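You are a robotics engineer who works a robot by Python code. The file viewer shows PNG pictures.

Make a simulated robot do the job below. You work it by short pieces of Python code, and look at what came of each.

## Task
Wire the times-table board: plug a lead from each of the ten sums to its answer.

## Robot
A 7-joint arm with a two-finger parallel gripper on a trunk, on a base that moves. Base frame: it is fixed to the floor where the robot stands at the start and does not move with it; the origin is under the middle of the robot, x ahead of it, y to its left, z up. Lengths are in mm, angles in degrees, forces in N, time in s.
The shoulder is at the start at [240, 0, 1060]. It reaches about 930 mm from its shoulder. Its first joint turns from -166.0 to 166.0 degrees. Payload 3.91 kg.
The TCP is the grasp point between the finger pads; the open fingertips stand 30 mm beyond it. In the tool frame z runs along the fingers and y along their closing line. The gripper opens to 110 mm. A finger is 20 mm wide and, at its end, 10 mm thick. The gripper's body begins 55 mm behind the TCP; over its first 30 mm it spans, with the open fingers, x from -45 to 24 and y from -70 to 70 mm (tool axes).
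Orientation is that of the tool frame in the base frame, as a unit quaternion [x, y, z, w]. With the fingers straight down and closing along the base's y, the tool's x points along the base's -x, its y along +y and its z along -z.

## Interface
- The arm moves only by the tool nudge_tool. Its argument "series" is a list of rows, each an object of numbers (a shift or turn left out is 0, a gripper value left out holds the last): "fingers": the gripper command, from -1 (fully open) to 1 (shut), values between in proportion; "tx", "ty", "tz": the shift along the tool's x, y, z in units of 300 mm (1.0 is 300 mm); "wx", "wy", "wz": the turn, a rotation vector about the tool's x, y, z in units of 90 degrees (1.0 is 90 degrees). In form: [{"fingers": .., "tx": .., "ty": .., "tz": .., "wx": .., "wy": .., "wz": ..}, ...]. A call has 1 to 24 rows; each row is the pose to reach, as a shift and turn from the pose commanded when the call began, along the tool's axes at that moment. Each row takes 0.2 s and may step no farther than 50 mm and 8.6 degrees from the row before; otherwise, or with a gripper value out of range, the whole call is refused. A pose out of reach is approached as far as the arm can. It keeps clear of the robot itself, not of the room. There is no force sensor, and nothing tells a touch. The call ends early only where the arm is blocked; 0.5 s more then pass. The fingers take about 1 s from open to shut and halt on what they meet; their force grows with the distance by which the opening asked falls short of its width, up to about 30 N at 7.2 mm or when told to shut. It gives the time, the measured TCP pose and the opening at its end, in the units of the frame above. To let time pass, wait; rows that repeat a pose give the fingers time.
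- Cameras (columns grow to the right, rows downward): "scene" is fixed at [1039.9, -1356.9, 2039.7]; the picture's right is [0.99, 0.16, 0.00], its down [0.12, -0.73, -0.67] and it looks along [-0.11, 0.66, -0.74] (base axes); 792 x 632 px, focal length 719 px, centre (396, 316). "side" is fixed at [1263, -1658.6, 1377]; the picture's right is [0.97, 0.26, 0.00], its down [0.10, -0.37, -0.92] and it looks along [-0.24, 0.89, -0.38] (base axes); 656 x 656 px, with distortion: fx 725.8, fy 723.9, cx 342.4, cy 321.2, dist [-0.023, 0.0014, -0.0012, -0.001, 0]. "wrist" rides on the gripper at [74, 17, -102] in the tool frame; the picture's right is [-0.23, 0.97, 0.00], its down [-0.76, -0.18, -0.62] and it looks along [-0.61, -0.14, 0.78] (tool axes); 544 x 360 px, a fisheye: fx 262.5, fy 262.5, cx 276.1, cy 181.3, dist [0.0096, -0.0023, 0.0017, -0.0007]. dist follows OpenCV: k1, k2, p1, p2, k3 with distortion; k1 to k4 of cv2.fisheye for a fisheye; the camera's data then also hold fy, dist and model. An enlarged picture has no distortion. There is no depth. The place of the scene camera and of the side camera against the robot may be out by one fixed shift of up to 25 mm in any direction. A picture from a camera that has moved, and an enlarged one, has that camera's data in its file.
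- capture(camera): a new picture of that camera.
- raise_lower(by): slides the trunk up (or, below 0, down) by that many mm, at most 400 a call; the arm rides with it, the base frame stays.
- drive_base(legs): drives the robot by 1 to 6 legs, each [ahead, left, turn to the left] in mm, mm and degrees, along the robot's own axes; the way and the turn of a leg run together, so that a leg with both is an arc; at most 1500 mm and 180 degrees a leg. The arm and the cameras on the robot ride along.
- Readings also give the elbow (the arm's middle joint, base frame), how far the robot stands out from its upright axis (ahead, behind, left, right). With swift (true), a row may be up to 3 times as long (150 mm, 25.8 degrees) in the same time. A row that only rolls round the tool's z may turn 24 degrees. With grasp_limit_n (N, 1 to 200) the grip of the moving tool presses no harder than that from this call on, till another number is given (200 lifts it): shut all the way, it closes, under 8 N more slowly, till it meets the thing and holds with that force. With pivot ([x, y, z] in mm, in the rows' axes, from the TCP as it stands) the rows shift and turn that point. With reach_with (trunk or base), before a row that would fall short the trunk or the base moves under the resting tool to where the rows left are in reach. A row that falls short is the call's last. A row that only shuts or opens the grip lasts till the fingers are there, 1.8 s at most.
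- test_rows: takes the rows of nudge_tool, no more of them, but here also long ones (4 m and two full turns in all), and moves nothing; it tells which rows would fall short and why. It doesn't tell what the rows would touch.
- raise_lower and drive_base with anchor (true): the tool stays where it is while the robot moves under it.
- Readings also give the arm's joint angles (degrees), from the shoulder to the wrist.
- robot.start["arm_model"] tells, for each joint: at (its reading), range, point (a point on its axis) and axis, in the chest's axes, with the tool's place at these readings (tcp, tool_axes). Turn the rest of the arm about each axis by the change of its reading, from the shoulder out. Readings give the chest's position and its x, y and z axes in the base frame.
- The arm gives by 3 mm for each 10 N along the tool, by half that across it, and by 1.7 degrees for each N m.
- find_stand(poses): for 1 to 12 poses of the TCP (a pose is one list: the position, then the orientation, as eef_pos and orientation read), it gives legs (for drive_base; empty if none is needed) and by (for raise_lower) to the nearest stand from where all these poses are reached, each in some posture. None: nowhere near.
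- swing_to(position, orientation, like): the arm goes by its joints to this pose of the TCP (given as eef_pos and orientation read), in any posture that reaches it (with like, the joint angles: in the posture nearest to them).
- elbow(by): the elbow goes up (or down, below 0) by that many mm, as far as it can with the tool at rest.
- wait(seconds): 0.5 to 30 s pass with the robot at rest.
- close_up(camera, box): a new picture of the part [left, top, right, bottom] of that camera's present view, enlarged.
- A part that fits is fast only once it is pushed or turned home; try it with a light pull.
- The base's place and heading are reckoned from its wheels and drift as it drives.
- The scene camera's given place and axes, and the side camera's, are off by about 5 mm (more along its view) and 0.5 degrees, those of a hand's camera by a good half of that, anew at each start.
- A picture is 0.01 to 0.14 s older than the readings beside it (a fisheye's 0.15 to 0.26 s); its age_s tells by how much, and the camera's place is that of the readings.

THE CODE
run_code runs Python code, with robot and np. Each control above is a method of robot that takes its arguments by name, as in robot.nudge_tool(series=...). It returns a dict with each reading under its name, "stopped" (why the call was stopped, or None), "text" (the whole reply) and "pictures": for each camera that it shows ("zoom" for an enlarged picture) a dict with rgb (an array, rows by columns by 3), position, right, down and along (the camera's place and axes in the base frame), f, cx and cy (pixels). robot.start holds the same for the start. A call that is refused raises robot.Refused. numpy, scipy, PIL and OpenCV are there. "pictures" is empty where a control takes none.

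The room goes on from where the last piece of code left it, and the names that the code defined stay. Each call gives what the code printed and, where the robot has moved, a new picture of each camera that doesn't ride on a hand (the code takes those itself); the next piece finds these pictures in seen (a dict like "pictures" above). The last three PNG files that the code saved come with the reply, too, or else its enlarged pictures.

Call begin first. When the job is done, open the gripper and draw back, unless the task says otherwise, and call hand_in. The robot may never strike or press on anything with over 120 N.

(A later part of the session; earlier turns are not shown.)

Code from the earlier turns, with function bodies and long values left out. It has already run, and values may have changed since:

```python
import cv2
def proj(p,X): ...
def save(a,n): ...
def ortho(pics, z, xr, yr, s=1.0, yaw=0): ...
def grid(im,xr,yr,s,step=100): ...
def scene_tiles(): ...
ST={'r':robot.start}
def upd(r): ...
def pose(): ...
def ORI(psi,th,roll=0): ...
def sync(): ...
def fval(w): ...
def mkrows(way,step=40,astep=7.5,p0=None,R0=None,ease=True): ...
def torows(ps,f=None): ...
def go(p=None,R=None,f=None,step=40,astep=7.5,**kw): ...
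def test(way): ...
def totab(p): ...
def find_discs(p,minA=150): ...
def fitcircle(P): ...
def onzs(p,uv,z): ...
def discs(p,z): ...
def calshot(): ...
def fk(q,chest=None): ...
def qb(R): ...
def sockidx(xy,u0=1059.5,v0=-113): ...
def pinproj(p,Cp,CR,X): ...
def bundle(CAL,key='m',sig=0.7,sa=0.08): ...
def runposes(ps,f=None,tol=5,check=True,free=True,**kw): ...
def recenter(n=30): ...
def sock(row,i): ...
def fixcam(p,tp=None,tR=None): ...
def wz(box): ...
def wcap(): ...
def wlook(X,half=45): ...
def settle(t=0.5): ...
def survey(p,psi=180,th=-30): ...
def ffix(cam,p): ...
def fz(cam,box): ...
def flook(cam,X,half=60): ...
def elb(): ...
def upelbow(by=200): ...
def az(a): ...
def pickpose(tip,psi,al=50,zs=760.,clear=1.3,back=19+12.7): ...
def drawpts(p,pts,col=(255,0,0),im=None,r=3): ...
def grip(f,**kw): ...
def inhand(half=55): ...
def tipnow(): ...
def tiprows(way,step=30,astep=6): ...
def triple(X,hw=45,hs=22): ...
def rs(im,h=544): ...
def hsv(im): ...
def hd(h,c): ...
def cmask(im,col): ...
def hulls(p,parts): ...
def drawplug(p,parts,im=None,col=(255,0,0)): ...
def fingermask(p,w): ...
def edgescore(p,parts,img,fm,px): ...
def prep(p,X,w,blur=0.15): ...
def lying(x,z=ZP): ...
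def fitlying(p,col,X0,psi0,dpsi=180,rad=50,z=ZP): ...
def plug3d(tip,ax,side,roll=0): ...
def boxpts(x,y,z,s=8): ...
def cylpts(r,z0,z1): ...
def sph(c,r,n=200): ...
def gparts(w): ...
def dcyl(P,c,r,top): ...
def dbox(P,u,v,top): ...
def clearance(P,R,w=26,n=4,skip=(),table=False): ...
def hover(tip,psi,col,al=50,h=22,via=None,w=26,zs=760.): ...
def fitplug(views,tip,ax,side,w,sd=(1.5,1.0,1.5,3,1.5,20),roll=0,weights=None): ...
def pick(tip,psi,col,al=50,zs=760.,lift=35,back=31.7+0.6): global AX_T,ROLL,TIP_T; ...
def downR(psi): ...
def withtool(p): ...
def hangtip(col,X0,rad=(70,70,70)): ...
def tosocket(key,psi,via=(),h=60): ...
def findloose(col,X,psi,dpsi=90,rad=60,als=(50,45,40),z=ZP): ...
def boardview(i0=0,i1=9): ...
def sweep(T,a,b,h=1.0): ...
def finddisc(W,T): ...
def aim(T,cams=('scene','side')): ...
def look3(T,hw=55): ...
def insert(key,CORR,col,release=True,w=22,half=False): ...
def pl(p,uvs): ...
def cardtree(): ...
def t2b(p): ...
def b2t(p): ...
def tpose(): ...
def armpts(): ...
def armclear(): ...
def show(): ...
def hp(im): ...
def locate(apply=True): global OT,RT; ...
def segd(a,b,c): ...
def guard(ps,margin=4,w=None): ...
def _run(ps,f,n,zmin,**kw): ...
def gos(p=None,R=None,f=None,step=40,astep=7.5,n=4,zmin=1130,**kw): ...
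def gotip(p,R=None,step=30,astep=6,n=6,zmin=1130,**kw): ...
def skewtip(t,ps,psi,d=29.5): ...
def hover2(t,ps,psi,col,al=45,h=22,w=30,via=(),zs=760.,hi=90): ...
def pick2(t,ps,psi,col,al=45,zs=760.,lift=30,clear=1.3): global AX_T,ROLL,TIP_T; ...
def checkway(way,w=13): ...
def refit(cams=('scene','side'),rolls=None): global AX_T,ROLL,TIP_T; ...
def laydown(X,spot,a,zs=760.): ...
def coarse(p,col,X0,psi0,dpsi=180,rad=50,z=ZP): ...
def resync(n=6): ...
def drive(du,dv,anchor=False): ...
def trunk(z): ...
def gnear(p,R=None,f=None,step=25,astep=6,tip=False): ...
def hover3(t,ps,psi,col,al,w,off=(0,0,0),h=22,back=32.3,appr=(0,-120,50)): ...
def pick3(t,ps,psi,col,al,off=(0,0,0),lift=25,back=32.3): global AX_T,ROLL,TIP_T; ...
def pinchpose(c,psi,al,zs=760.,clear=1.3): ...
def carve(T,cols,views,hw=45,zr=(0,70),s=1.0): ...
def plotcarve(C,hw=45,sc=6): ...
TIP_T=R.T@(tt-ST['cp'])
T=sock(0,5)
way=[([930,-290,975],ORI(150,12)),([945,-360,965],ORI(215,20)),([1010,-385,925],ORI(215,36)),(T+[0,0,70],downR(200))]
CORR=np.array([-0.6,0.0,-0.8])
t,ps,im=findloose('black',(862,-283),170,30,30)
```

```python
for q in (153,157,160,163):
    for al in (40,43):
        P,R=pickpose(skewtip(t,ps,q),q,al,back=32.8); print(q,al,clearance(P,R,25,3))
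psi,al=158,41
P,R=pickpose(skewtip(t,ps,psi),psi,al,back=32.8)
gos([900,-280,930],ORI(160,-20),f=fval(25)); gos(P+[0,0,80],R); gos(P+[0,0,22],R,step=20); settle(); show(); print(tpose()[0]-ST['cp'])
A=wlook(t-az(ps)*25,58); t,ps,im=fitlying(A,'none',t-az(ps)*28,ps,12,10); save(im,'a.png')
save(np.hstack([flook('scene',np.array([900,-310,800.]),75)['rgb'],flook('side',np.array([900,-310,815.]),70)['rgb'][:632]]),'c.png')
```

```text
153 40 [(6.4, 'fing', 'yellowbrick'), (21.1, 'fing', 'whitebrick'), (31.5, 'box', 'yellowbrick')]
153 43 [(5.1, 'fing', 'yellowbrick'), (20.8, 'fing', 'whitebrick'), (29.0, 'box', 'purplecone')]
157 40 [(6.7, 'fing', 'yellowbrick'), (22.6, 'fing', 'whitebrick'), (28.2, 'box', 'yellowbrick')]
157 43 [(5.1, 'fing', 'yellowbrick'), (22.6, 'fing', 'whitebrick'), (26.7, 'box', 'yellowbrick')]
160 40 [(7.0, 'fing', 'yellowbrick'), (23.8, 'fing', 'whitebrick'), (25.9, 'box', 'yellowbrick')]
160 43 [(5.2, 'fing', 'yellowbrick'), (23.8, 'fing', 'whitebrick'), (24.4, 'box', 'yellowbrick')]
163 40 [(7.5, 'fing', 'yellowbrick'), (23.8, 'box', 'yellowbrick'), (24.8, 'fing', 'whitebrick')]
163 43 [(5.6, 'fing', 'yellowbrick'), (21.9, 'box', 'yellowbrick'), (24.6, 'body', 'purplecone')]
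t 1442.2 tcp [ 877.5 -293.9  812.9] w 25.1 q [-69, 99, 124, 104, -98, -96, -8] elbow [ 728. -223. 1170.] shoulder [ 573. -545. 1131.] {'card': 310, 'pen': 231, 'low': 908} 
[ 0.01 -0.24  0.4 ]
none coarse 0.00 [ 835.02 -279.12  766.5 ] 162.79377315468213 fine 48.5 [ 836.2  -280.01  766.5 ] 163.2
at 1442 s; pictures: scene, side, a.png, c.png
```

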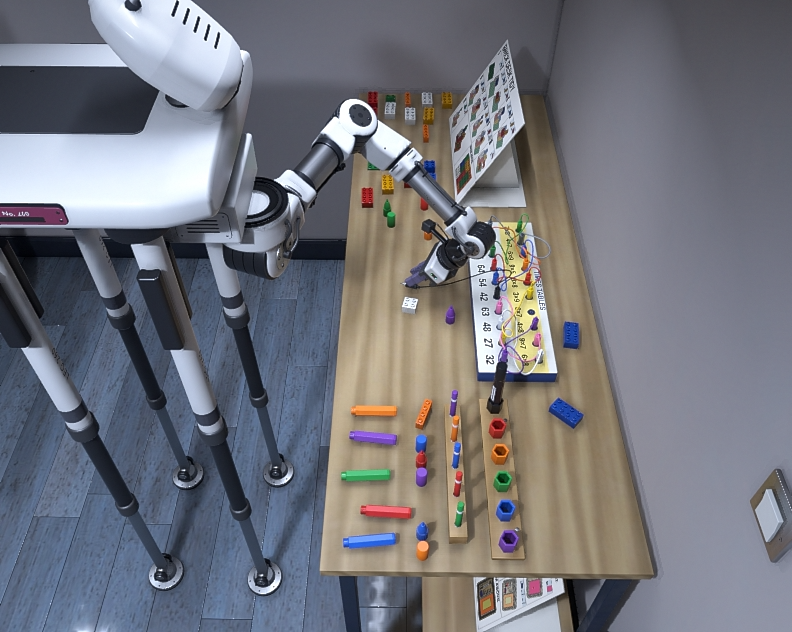

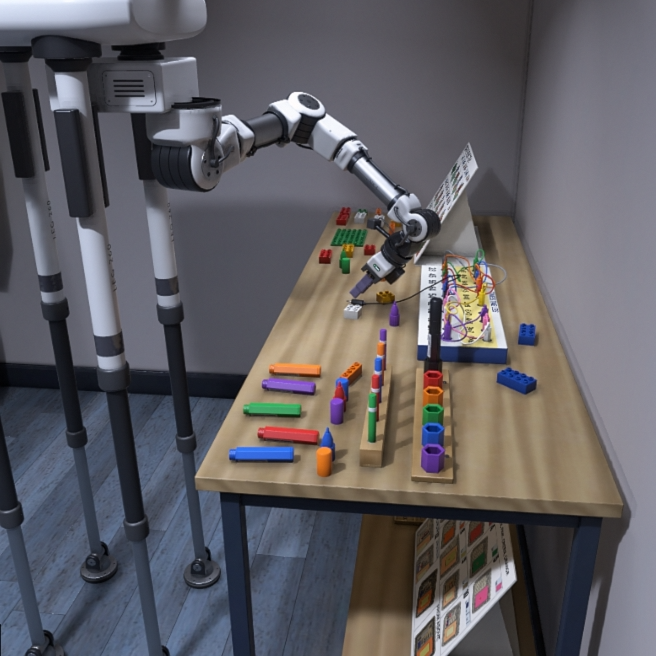

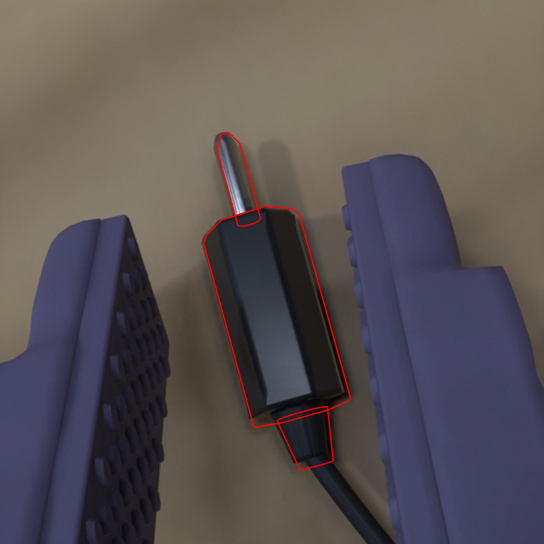

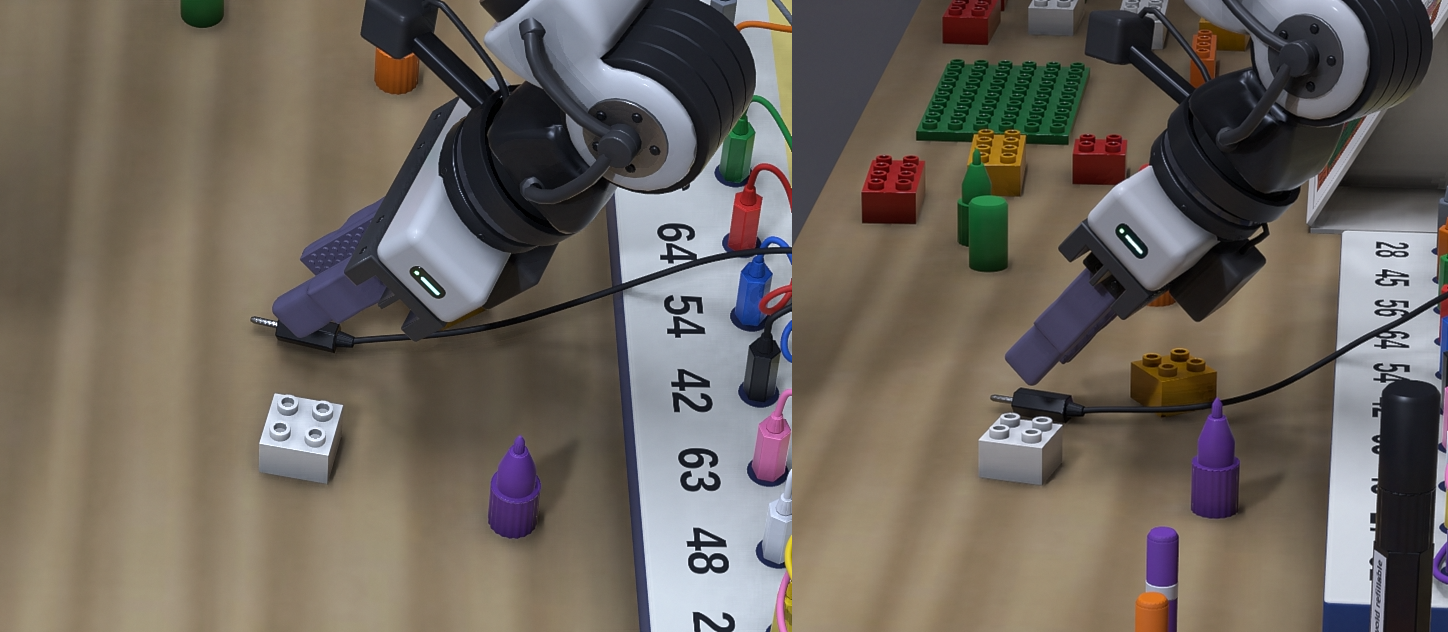

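```python
psi,al=162,42
i1,i2=pick3(t,ps,psi,'none',al,back=33,lift=30); save(np.hstack([i1,i2]),'a.png')
T=sock(1,6)
way=[([900,-295,900],ORI(psi,-10)),([1030,-330,985],downR(175)),([1125,-385,960],downR(170)),(T+[0,0,75],downR(168))]
checkway(way)
for q in (150,165,180,195,210): 
    R=downR(q); print(q,clearance(T-[0,0,14]-R@TIP_T,R,22,skip=('board',)))
for p,R in way: gotip(p,R,step=20)
settle(); save(look3(T,70),'c.png'); save(boardview(3,8),'b.png'); show()
```

```text
none coarse 0.00 [ 836.2  -280.01  766.5 ] 163.18045462725317 fine 43.7 [ 837.   -280.14  766.5 ] 163.8
down e [-0.94  0.48  0.71] plug moved [ 0.79 -0.14  0.  ] 0.6 {'card': 297, 'pen': 236, 'low': 885}
w 13.0
  fit [ 0.06  0.11  0.29  0.07 -1.4  -0.18] score 33.0
held [17.29 -0.62 47.91] [ 0.74 -0.02  0.67] w 13.0
[ 900 -295  900] (32.5, 'fing', 'yellowbrick') rear [ 942. -307.  927.]
[1030 -330  985] (126.9, 'fing', 'purplecone') rear [1030. -330. 1036.]
[1125 -385  960] (144.6, 'fing', 'plug15') rear [1125. -385. 1011.]
[1137. -399.  871.] (58.8, 'fing', 'plug15') rear [1137. -399.  922.]
every row is in reach
150 [(6.1, 'fing', 'plug15'), (9.6, 'fing', 'plug06'), (11.8, 'body', 'plug05'), (12.9, 'body', 'plug06')]
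165 [(11.1, 'fing', 'plug15'), (11.2, 'body', 'plug06'), (12.1, 'fing', 'plug06'), (12.3, 'body', 'plug05')]
180 [(4.8, 'cam', 'purplecone'), (10.6, 'body', 'plug07'), (11.8, 'body', 'plug06'), (12.9, 'body', 'plug05')]
195 [(10.0, 'fing', 'plug17'), (11.0, 'body', 'plug07'), (11.7, 'cam', 'purplecone'), (12.2, 'body', 'plug06')]
210 [(5.1, 'fing', 'plug17'), (11.3, 'fing', 'plug06'), (11.8, 'body', 'plug07'), (14.6, 'body', 'plug06')]
t 1457.9 tcp [1113.3 -393.6  916. ] w 13.0 q [-70, 119, 125, 117, -23, -16, -96] elbow [ 714. -247. 1288.] shoulder [ 574. -545. 1132.] {'card': 358, 'pen': 243, 'low': 996}
at 1458 s; pictures: scene, side, a.png, c.png, b.png
```

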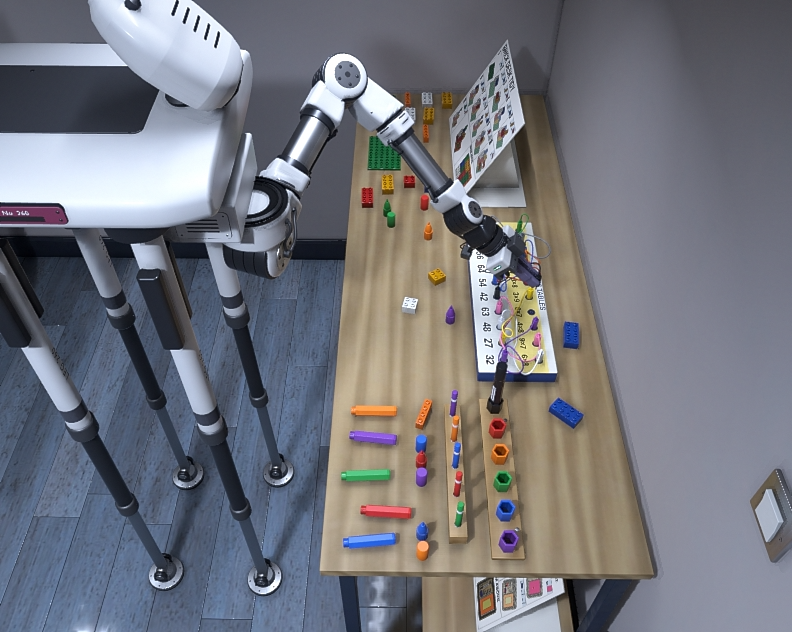

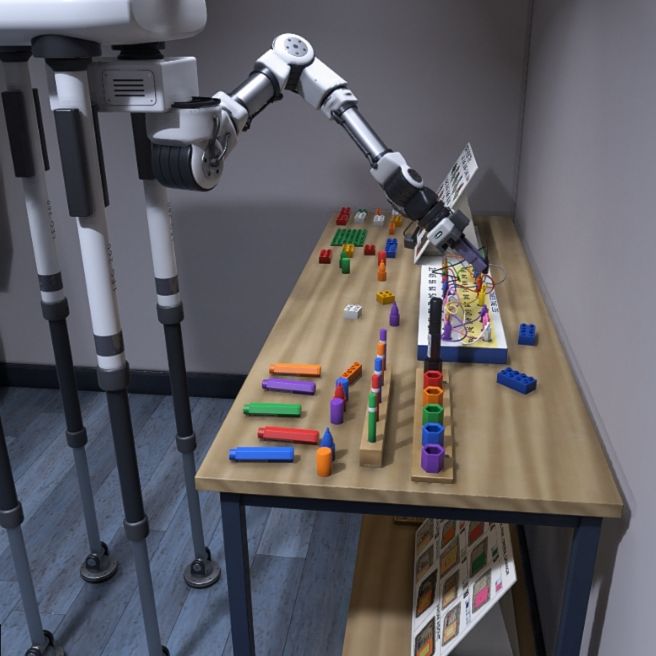

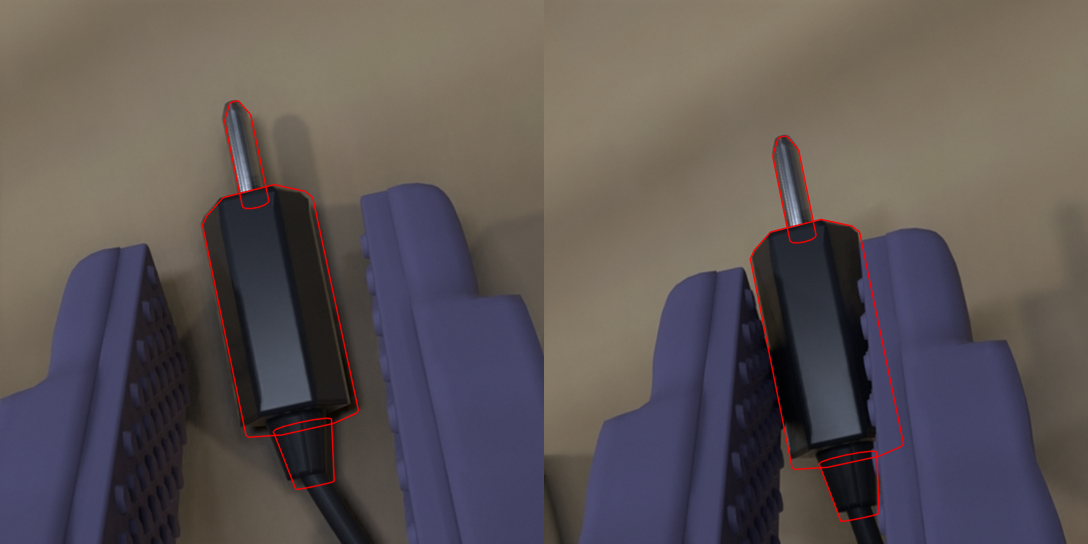

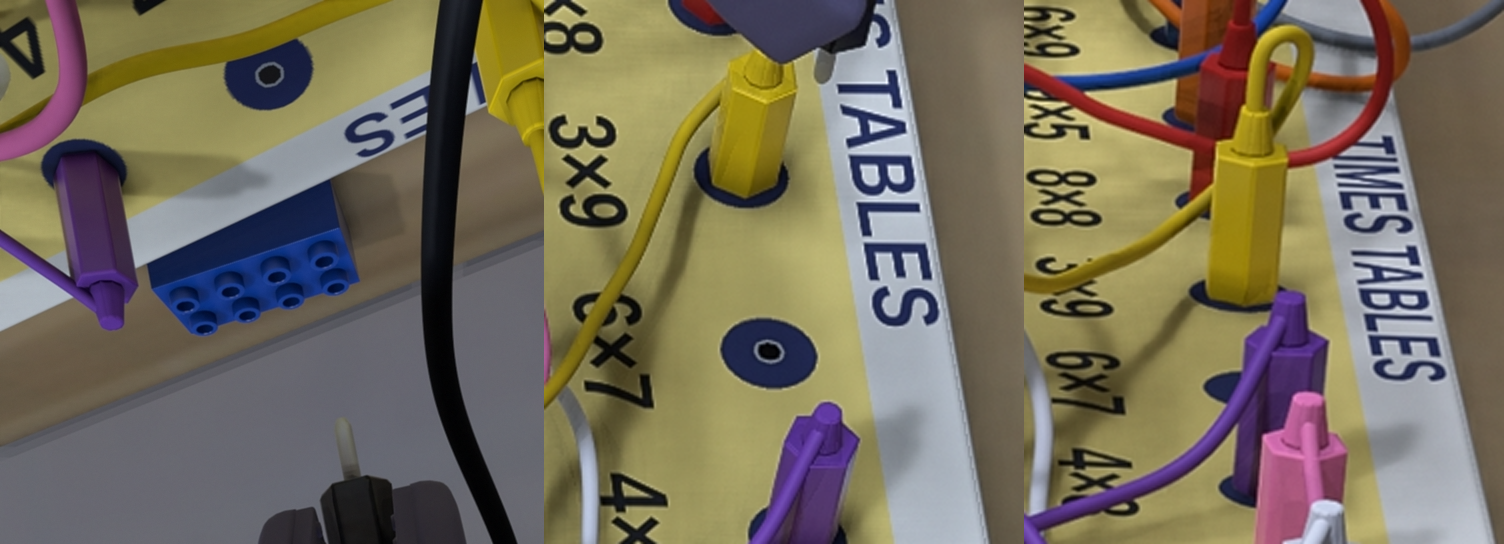

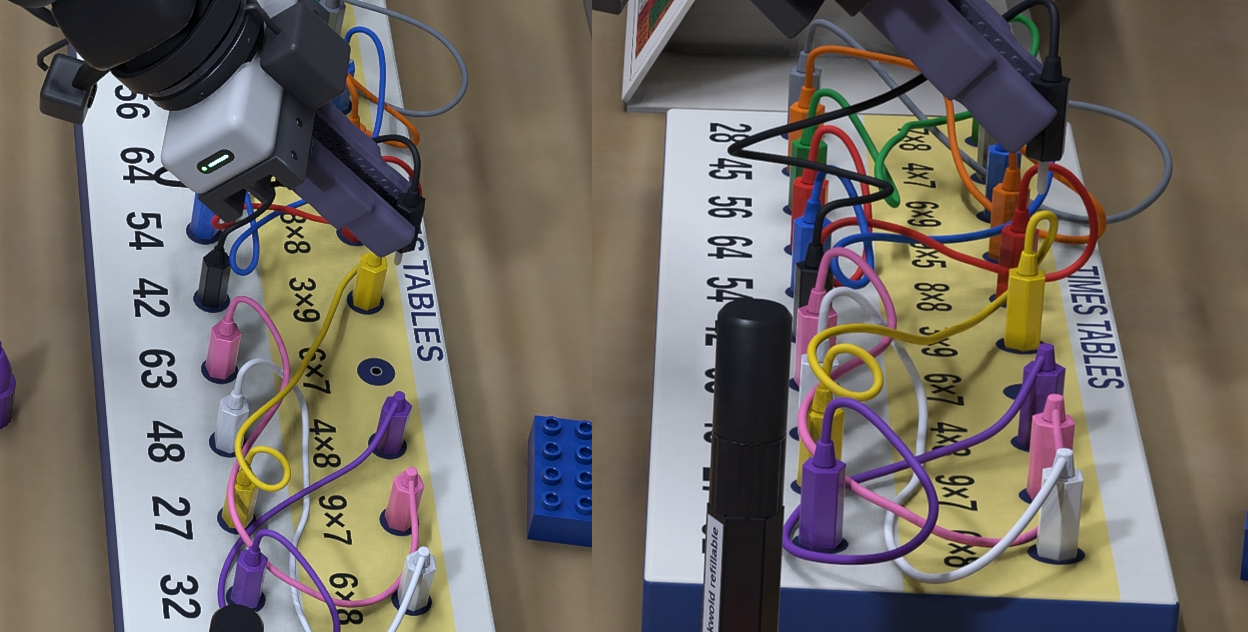

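```python
R=downR(163); print(clearance(T-[0,0,14]-R@TIP_T,R,22,8,skip=('board',)))
gotip(T+[0,0,55],R,step=12); gotip(T+[0,0,25],step=10); show(); gotip(T+[0,0,6],step=8)
CORR,im=aim(T); save(im,'a.png'); print(CORR); show()
save(np.hstack([flook('scene',np.array([1020,-380,815.]),90)['rgb'],flook('side',np.array([1020,-390,825.]),70)['rgb'][:632]]),'c.png')
```

```text
[(10.5, 'fing', 'plug15'), (11.2, 'body', 'plug06'), (11.6, 'fing', 'plug06'), (12.3, 'body', 'plug05'), (17.4, 'body', 'plug07'), (17.5, 'fing', 'plug17'), (17.6, 'body', 'plug04'), (21.6, 'fing', 'plug05')]
t 1459.8 tcp [1113.8 -391.5  865.4] w 13.0 q [-70, 110, 127, 113, -17, -13, -90] elbow [ 720. -230. 1237.] shoulder [ 574. -545. 1133.] {'card': 334, 'pen': 238, 'low': 945} 
  fit [-0.43  0.33 -1.    0.35 -0.5  -6.29] score 95.5
disc 0.81 [-0.16  0.17 -0.49] tip-T [-1.27  0.59  5.94] pred [0. 0. 6.] axis [-0.01 -0.01 -1.  ]
[-1.27  0.59 -0.06]
t 1461.2 tcp [1112.6 -392.2  847.5] w 13.0 q [-70, 107, 128, 112, -16, -14, -89] elbow [ 721. -225. 1214.] shoulder [ 574. -545. 1132.] {'card': 330, 'pen': 233, 'low': 927}
at 1461 s; pictures: scene, side, a.png, c.png
```

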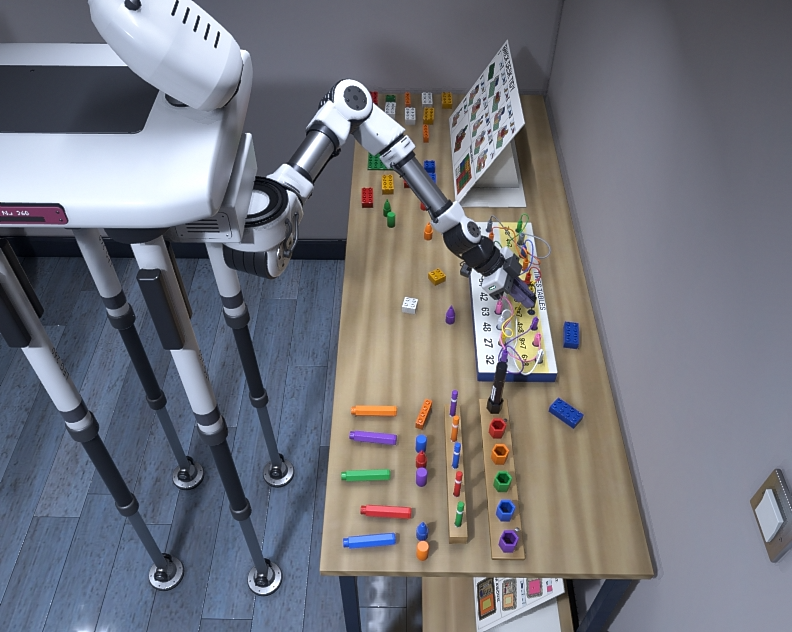

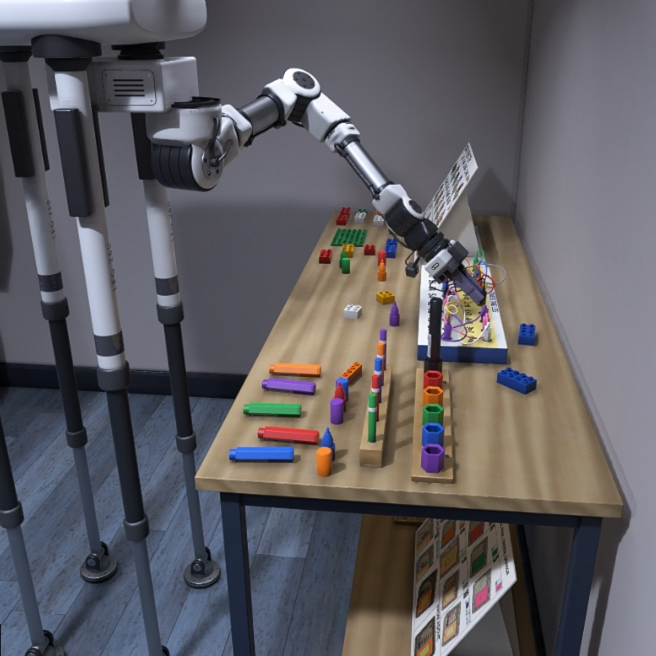

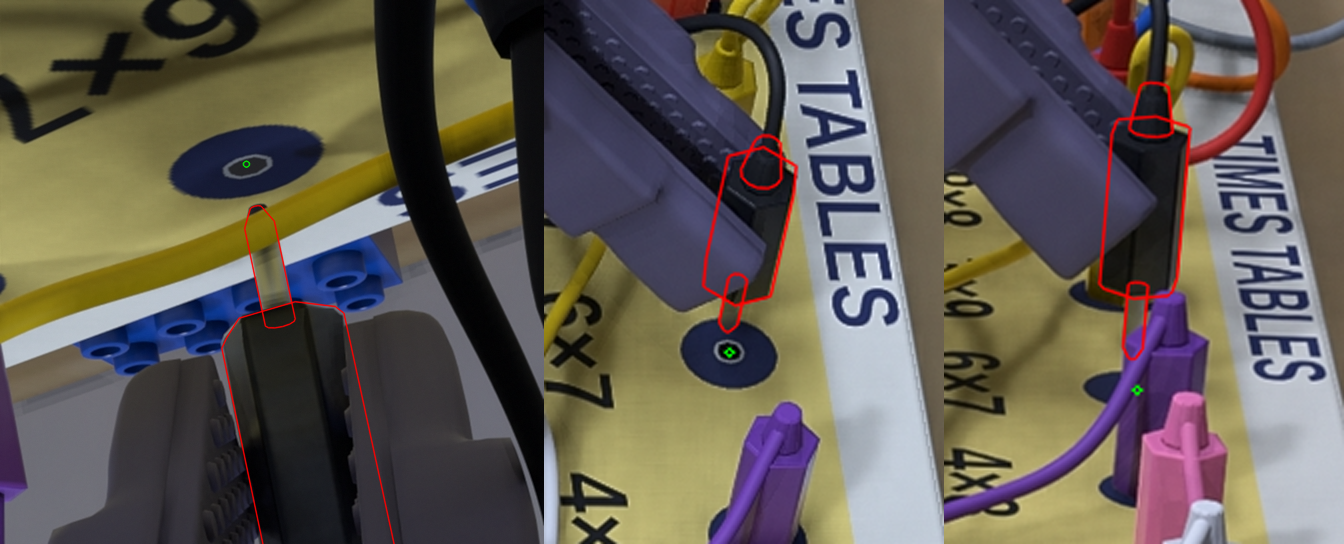

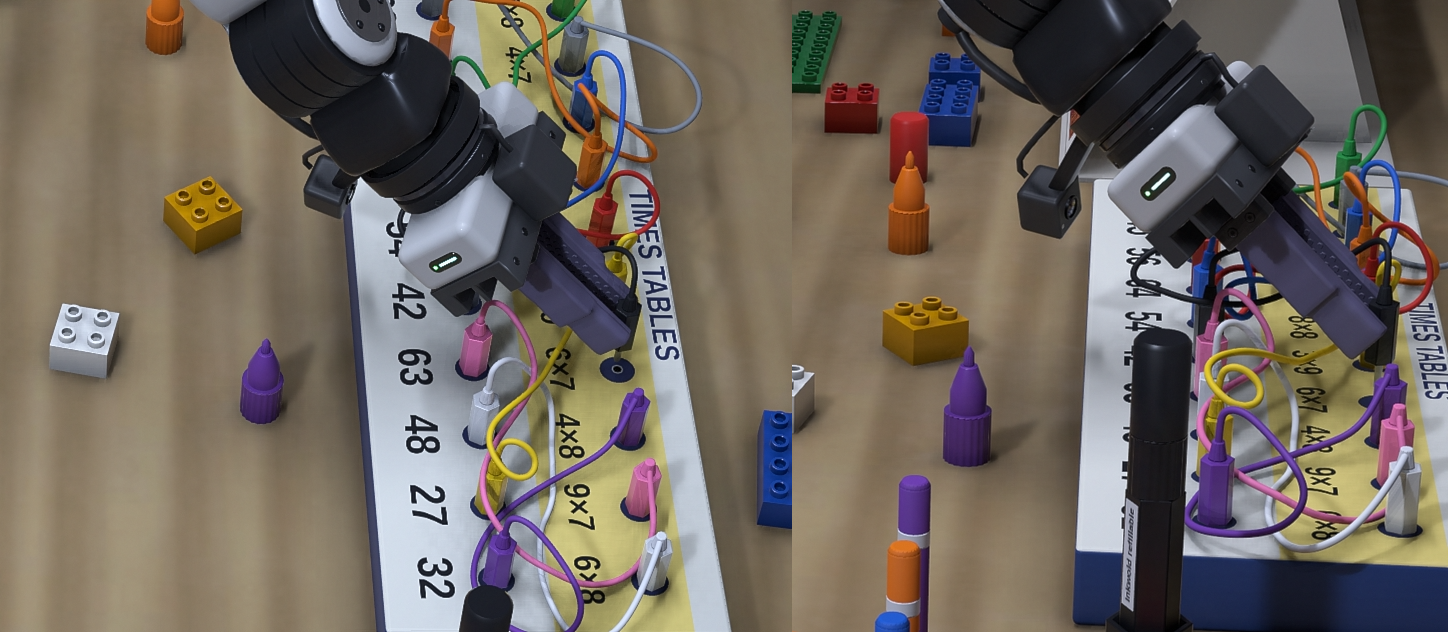

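```python
insert((1,6),np.array([-1.1,0.5,0.]),'black',release=False)
grip(fval(21)); go(ST['cp']-ST['cR'][:,2]*45,step=10,free=False); settle()
save(look3(T,55),'a.png'); save(boardview(3,8),'b.png'); show()
```

```text
insert (1, 6) [(-4, 0.9), (-10, 1.6), (-17, 4.8), (-19.5, 5.6), ('pull', -1.2, 'rose', 0.4)] w 13.0
t 1471.9 tcp [1083.9 -383.3  857.8] w 20.9 q [-75, 109, 127, 117, -13, -14, -90] elbow [ 692. -219. 1229.] shoulder [ 573. -546. 1132.] {'card': 335, 'pen': 251, 'low': 935}
at 1472 s; pictures: scene, side, a.png, b.png
```

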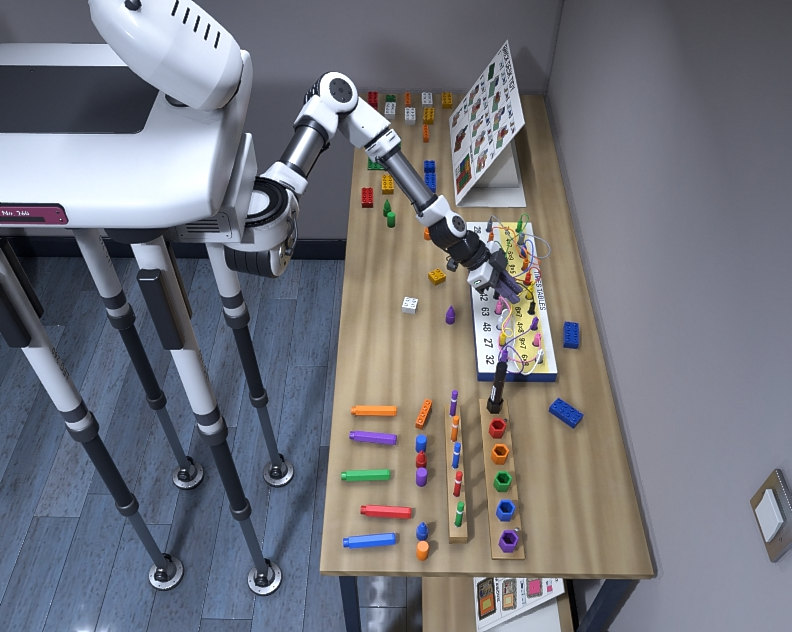

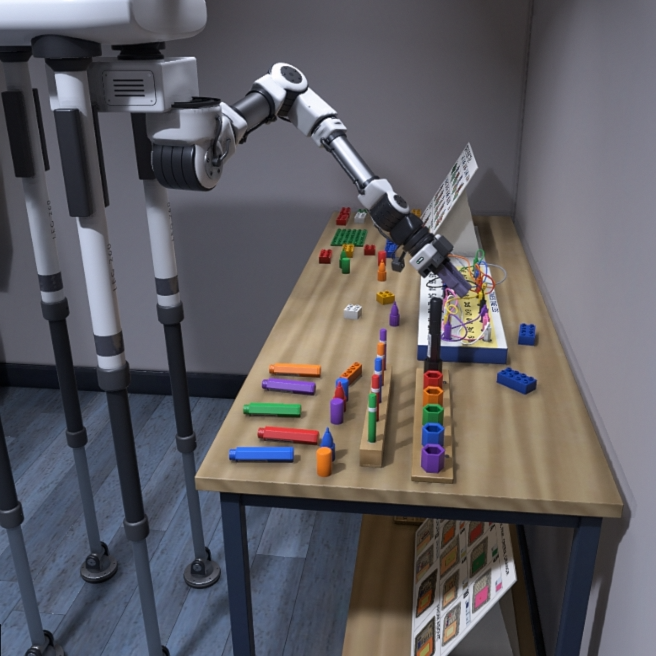

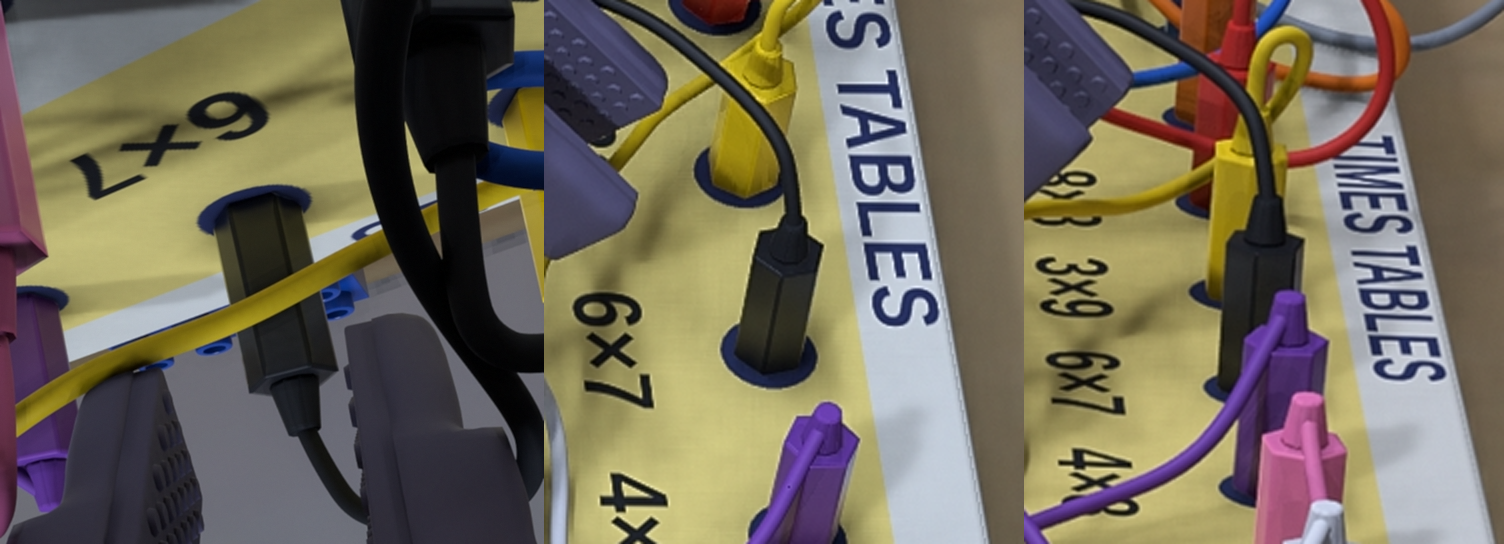

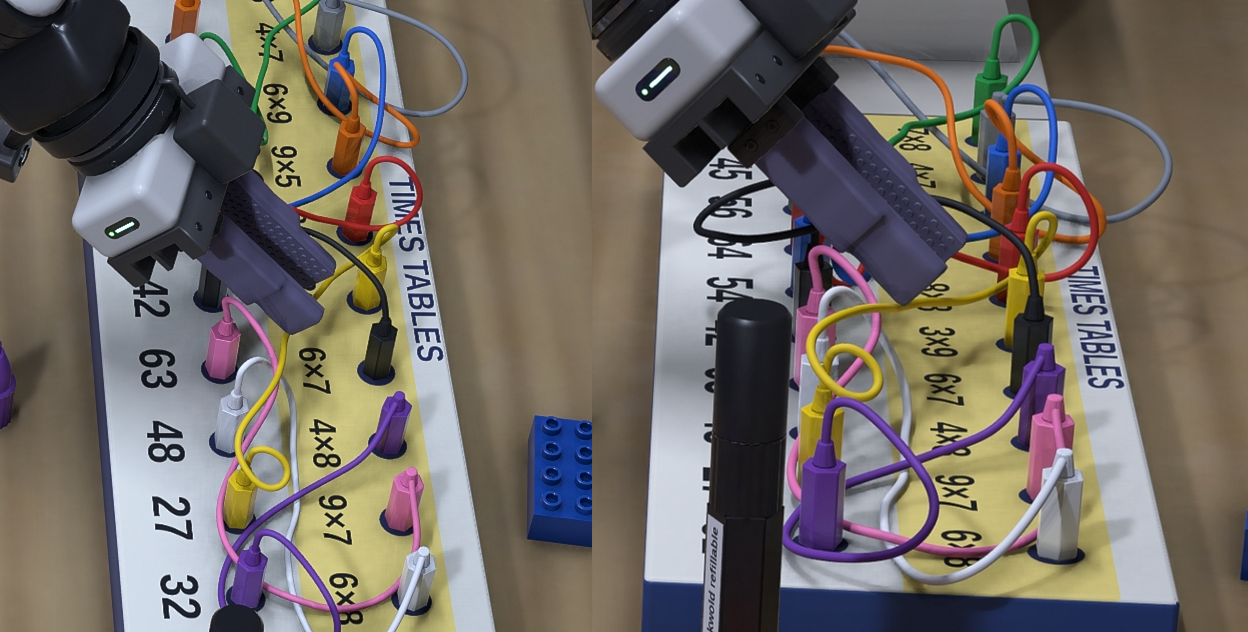

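```python
go(ST['cp']-ST['cR'][:,2]*35+[0,0,15],step=12); go(ST['cp']+[0,0,60],step=20)
gos([880,-330,1020],ORI(170,10)); settle(); show()
ims=[flook('scene',(sock(0,i)+sock(1,i))/2+[0,0,15],66) for i in (1.3,4.6,7.7)] if False else [flook('scene',(sock(0,a)+sock(1,b))/2+[0,0,15],66) for a,b in ((0,3),(3,6),(6,9))]
save(np.hstack([p['rgb'][:,130:690] for p in ims]),'a.png')
save(boardview(0,9),'b.png')
```

```text
t 1478.1 tcp [ 880.1 -330.5 1021. ] w 21.0 q [-108, 108, 82, 131, -106, -75, -14] elbow [ 499. -212. 1246.] shoulder [ 575. -546. 1131.] {'card': 432, 'pen': 408, 'low': 1073}
at 1478 s; pictures: scene, side, a.png, b.png
```

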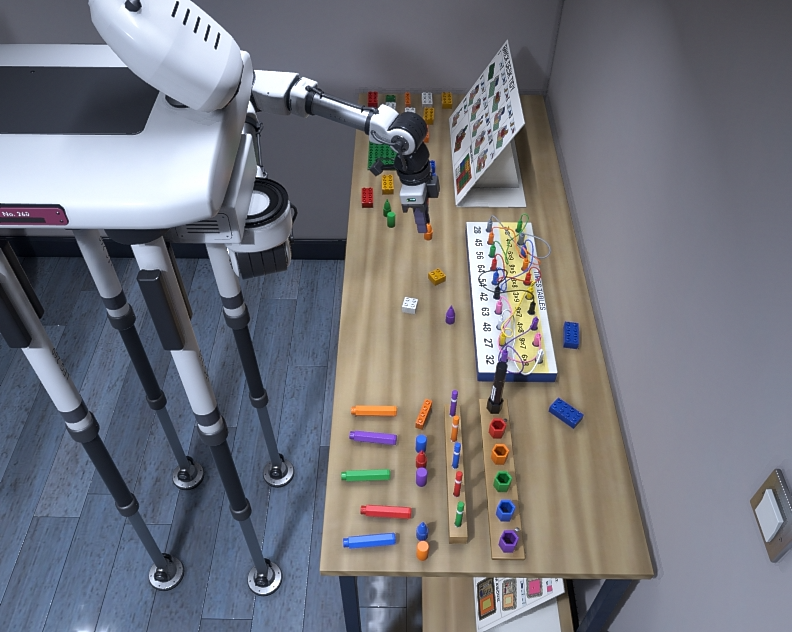

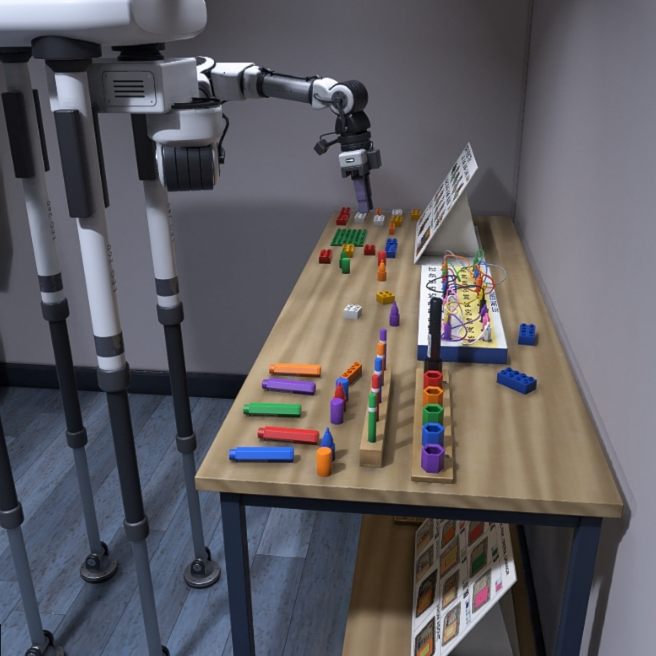

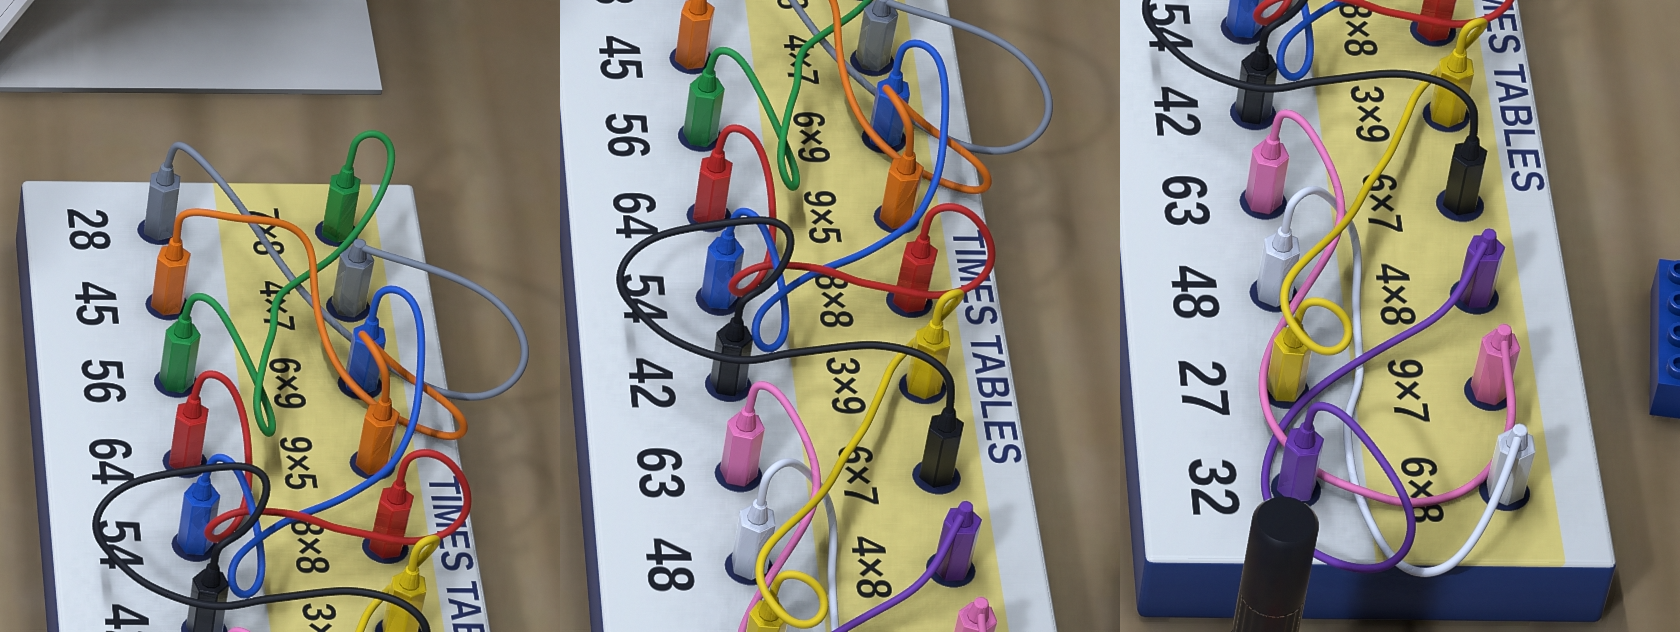

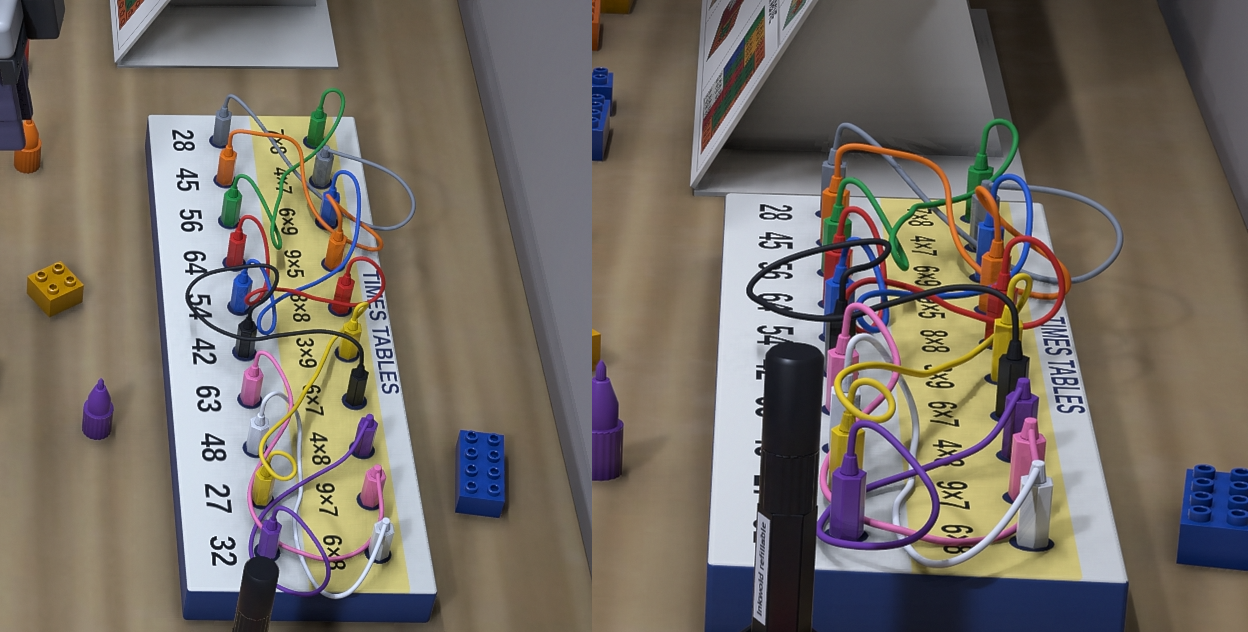

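```python
Rv=ORI(180,58); stops=[-195,-290,-385,-478]
print(test([([965,-300,930],ORI(180,35))]+[([975,v,885],Rv) for v in stops]))
print([clearance(np.array([975,v,885.]),Rv,21,2) for v in stops])
gos([965,-280,940],ORI(180,35)); gos([975,stops[0],900],Rv)
shots={}
for v in stops:
    gos([975,v,885],Rv,step=25); settle(); show()
    for row in (0,1):
        for i in range(10):
            S=sock(row,i); d=S[1]-(v+17)
            if (row==0 and abs(d)<85) or (row==1 and abs(d)<135):
                shots.setdefault((row,i),[]).append((d,wlook(S+[0,0,12],45)))
def crop(p,S,hw=19,n=190):
    c=proj(p,S+[0,0,9])[0]; s=np.linalg.norm(proj(p,S+[0,10,9])[0]-c)/10; up=proj(p,S+[0,0,19])[0]-c; up/=np.linalg.norm(up); rt=np.array([-up[1],up[0]])
    g=(np.arange(n)-n/2)*2*hw/n*s; Xg=c[0]+rt[0]*g[None,:]-up[0]*g[:,None]; Yg=c[1]+rt[1]*g[None,:]-up[1]*g[:,None]
    im=cv2.remap(p['rgb'],Xg.astype(np.float32),Yg.astype(np.float32),cv2.INTER_CUBIC)
    return np.clip(255*(im/255.)**0.7,0,255).astype(np.uint8)
def mosaic(row,k=3):
    cols=[]
    for i in range(10):
        L=sorted(shots.get((row,i),[]),key=lambda x:abs(x[0]))[:k]
        c=[crop(p,sock(row,i)) for d,p in L]+[np.zeros((190,190,3),np.uint8)]*(k-len(L)); c=np.vstack(c); cv2.putText(c,'%d,%d'%(row,i),(3,15),0,0.5,(255,0,0),1); cols.append(c)
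    return np.hstack(cols)
save(mosaic(0,2),'a.png'); save(mosaic(1,3),'b.png')
```

```text
every row is in reach
[[(63.2, 'fing', 'plug02'), (64.1, 'fing', 'plug01')], [(63.1, 'fing', 'plug04'), (64.1, 'fing', 'plug03')], [(55.8, 'fing', 'purplecone'), (62.9, 'fing', 'plug06')], [(62.8, 'fing', 'plug08'), (63.8, 'fing', 'plug07')]]
t 1484.2 tcp [ 974.2 -194.   885.5] w 21.0 q [-107, 103, 122, 116, 21, -5, -113] elbow [ 501. -196. 1198.] shoulder [ 574. -545. 1131.] {'card': 287, 'pen': 439, 'low': 937} 
t 1485.9 tcp [ 974.7 -288.7  886.8] w 21.0 q [-100, 109, 126, 130, 20, -22, -117] elbow [ 542. -197. 1227.] shoulder [ 575. -546. 1132.] {'card': 352, 'pen': 357, 'low': 937} 
t 1487.7 tcp [ 974.8 -383.5  886.2] w 21.0 q [-93, 106, 126, 140, 9, -39, -108] elbow [ 583. -193. 1211.] shoulder [ 575. -546. 1132.] {'card': 428, 'pen': 283, 'low': 937} 
t 1489.4 tcp [ 974.8 -478.   885.8] w 21.0 q [-80, 101, 126, 147, 3, -59, -106] elbow [ 663. -197. 1180.] shoulder [ 575. -546. 1132.] {'card': 459, 'pen': 221, 'low': 937}
at 1489 s; pictures: scene, side, a.png, b.png
```

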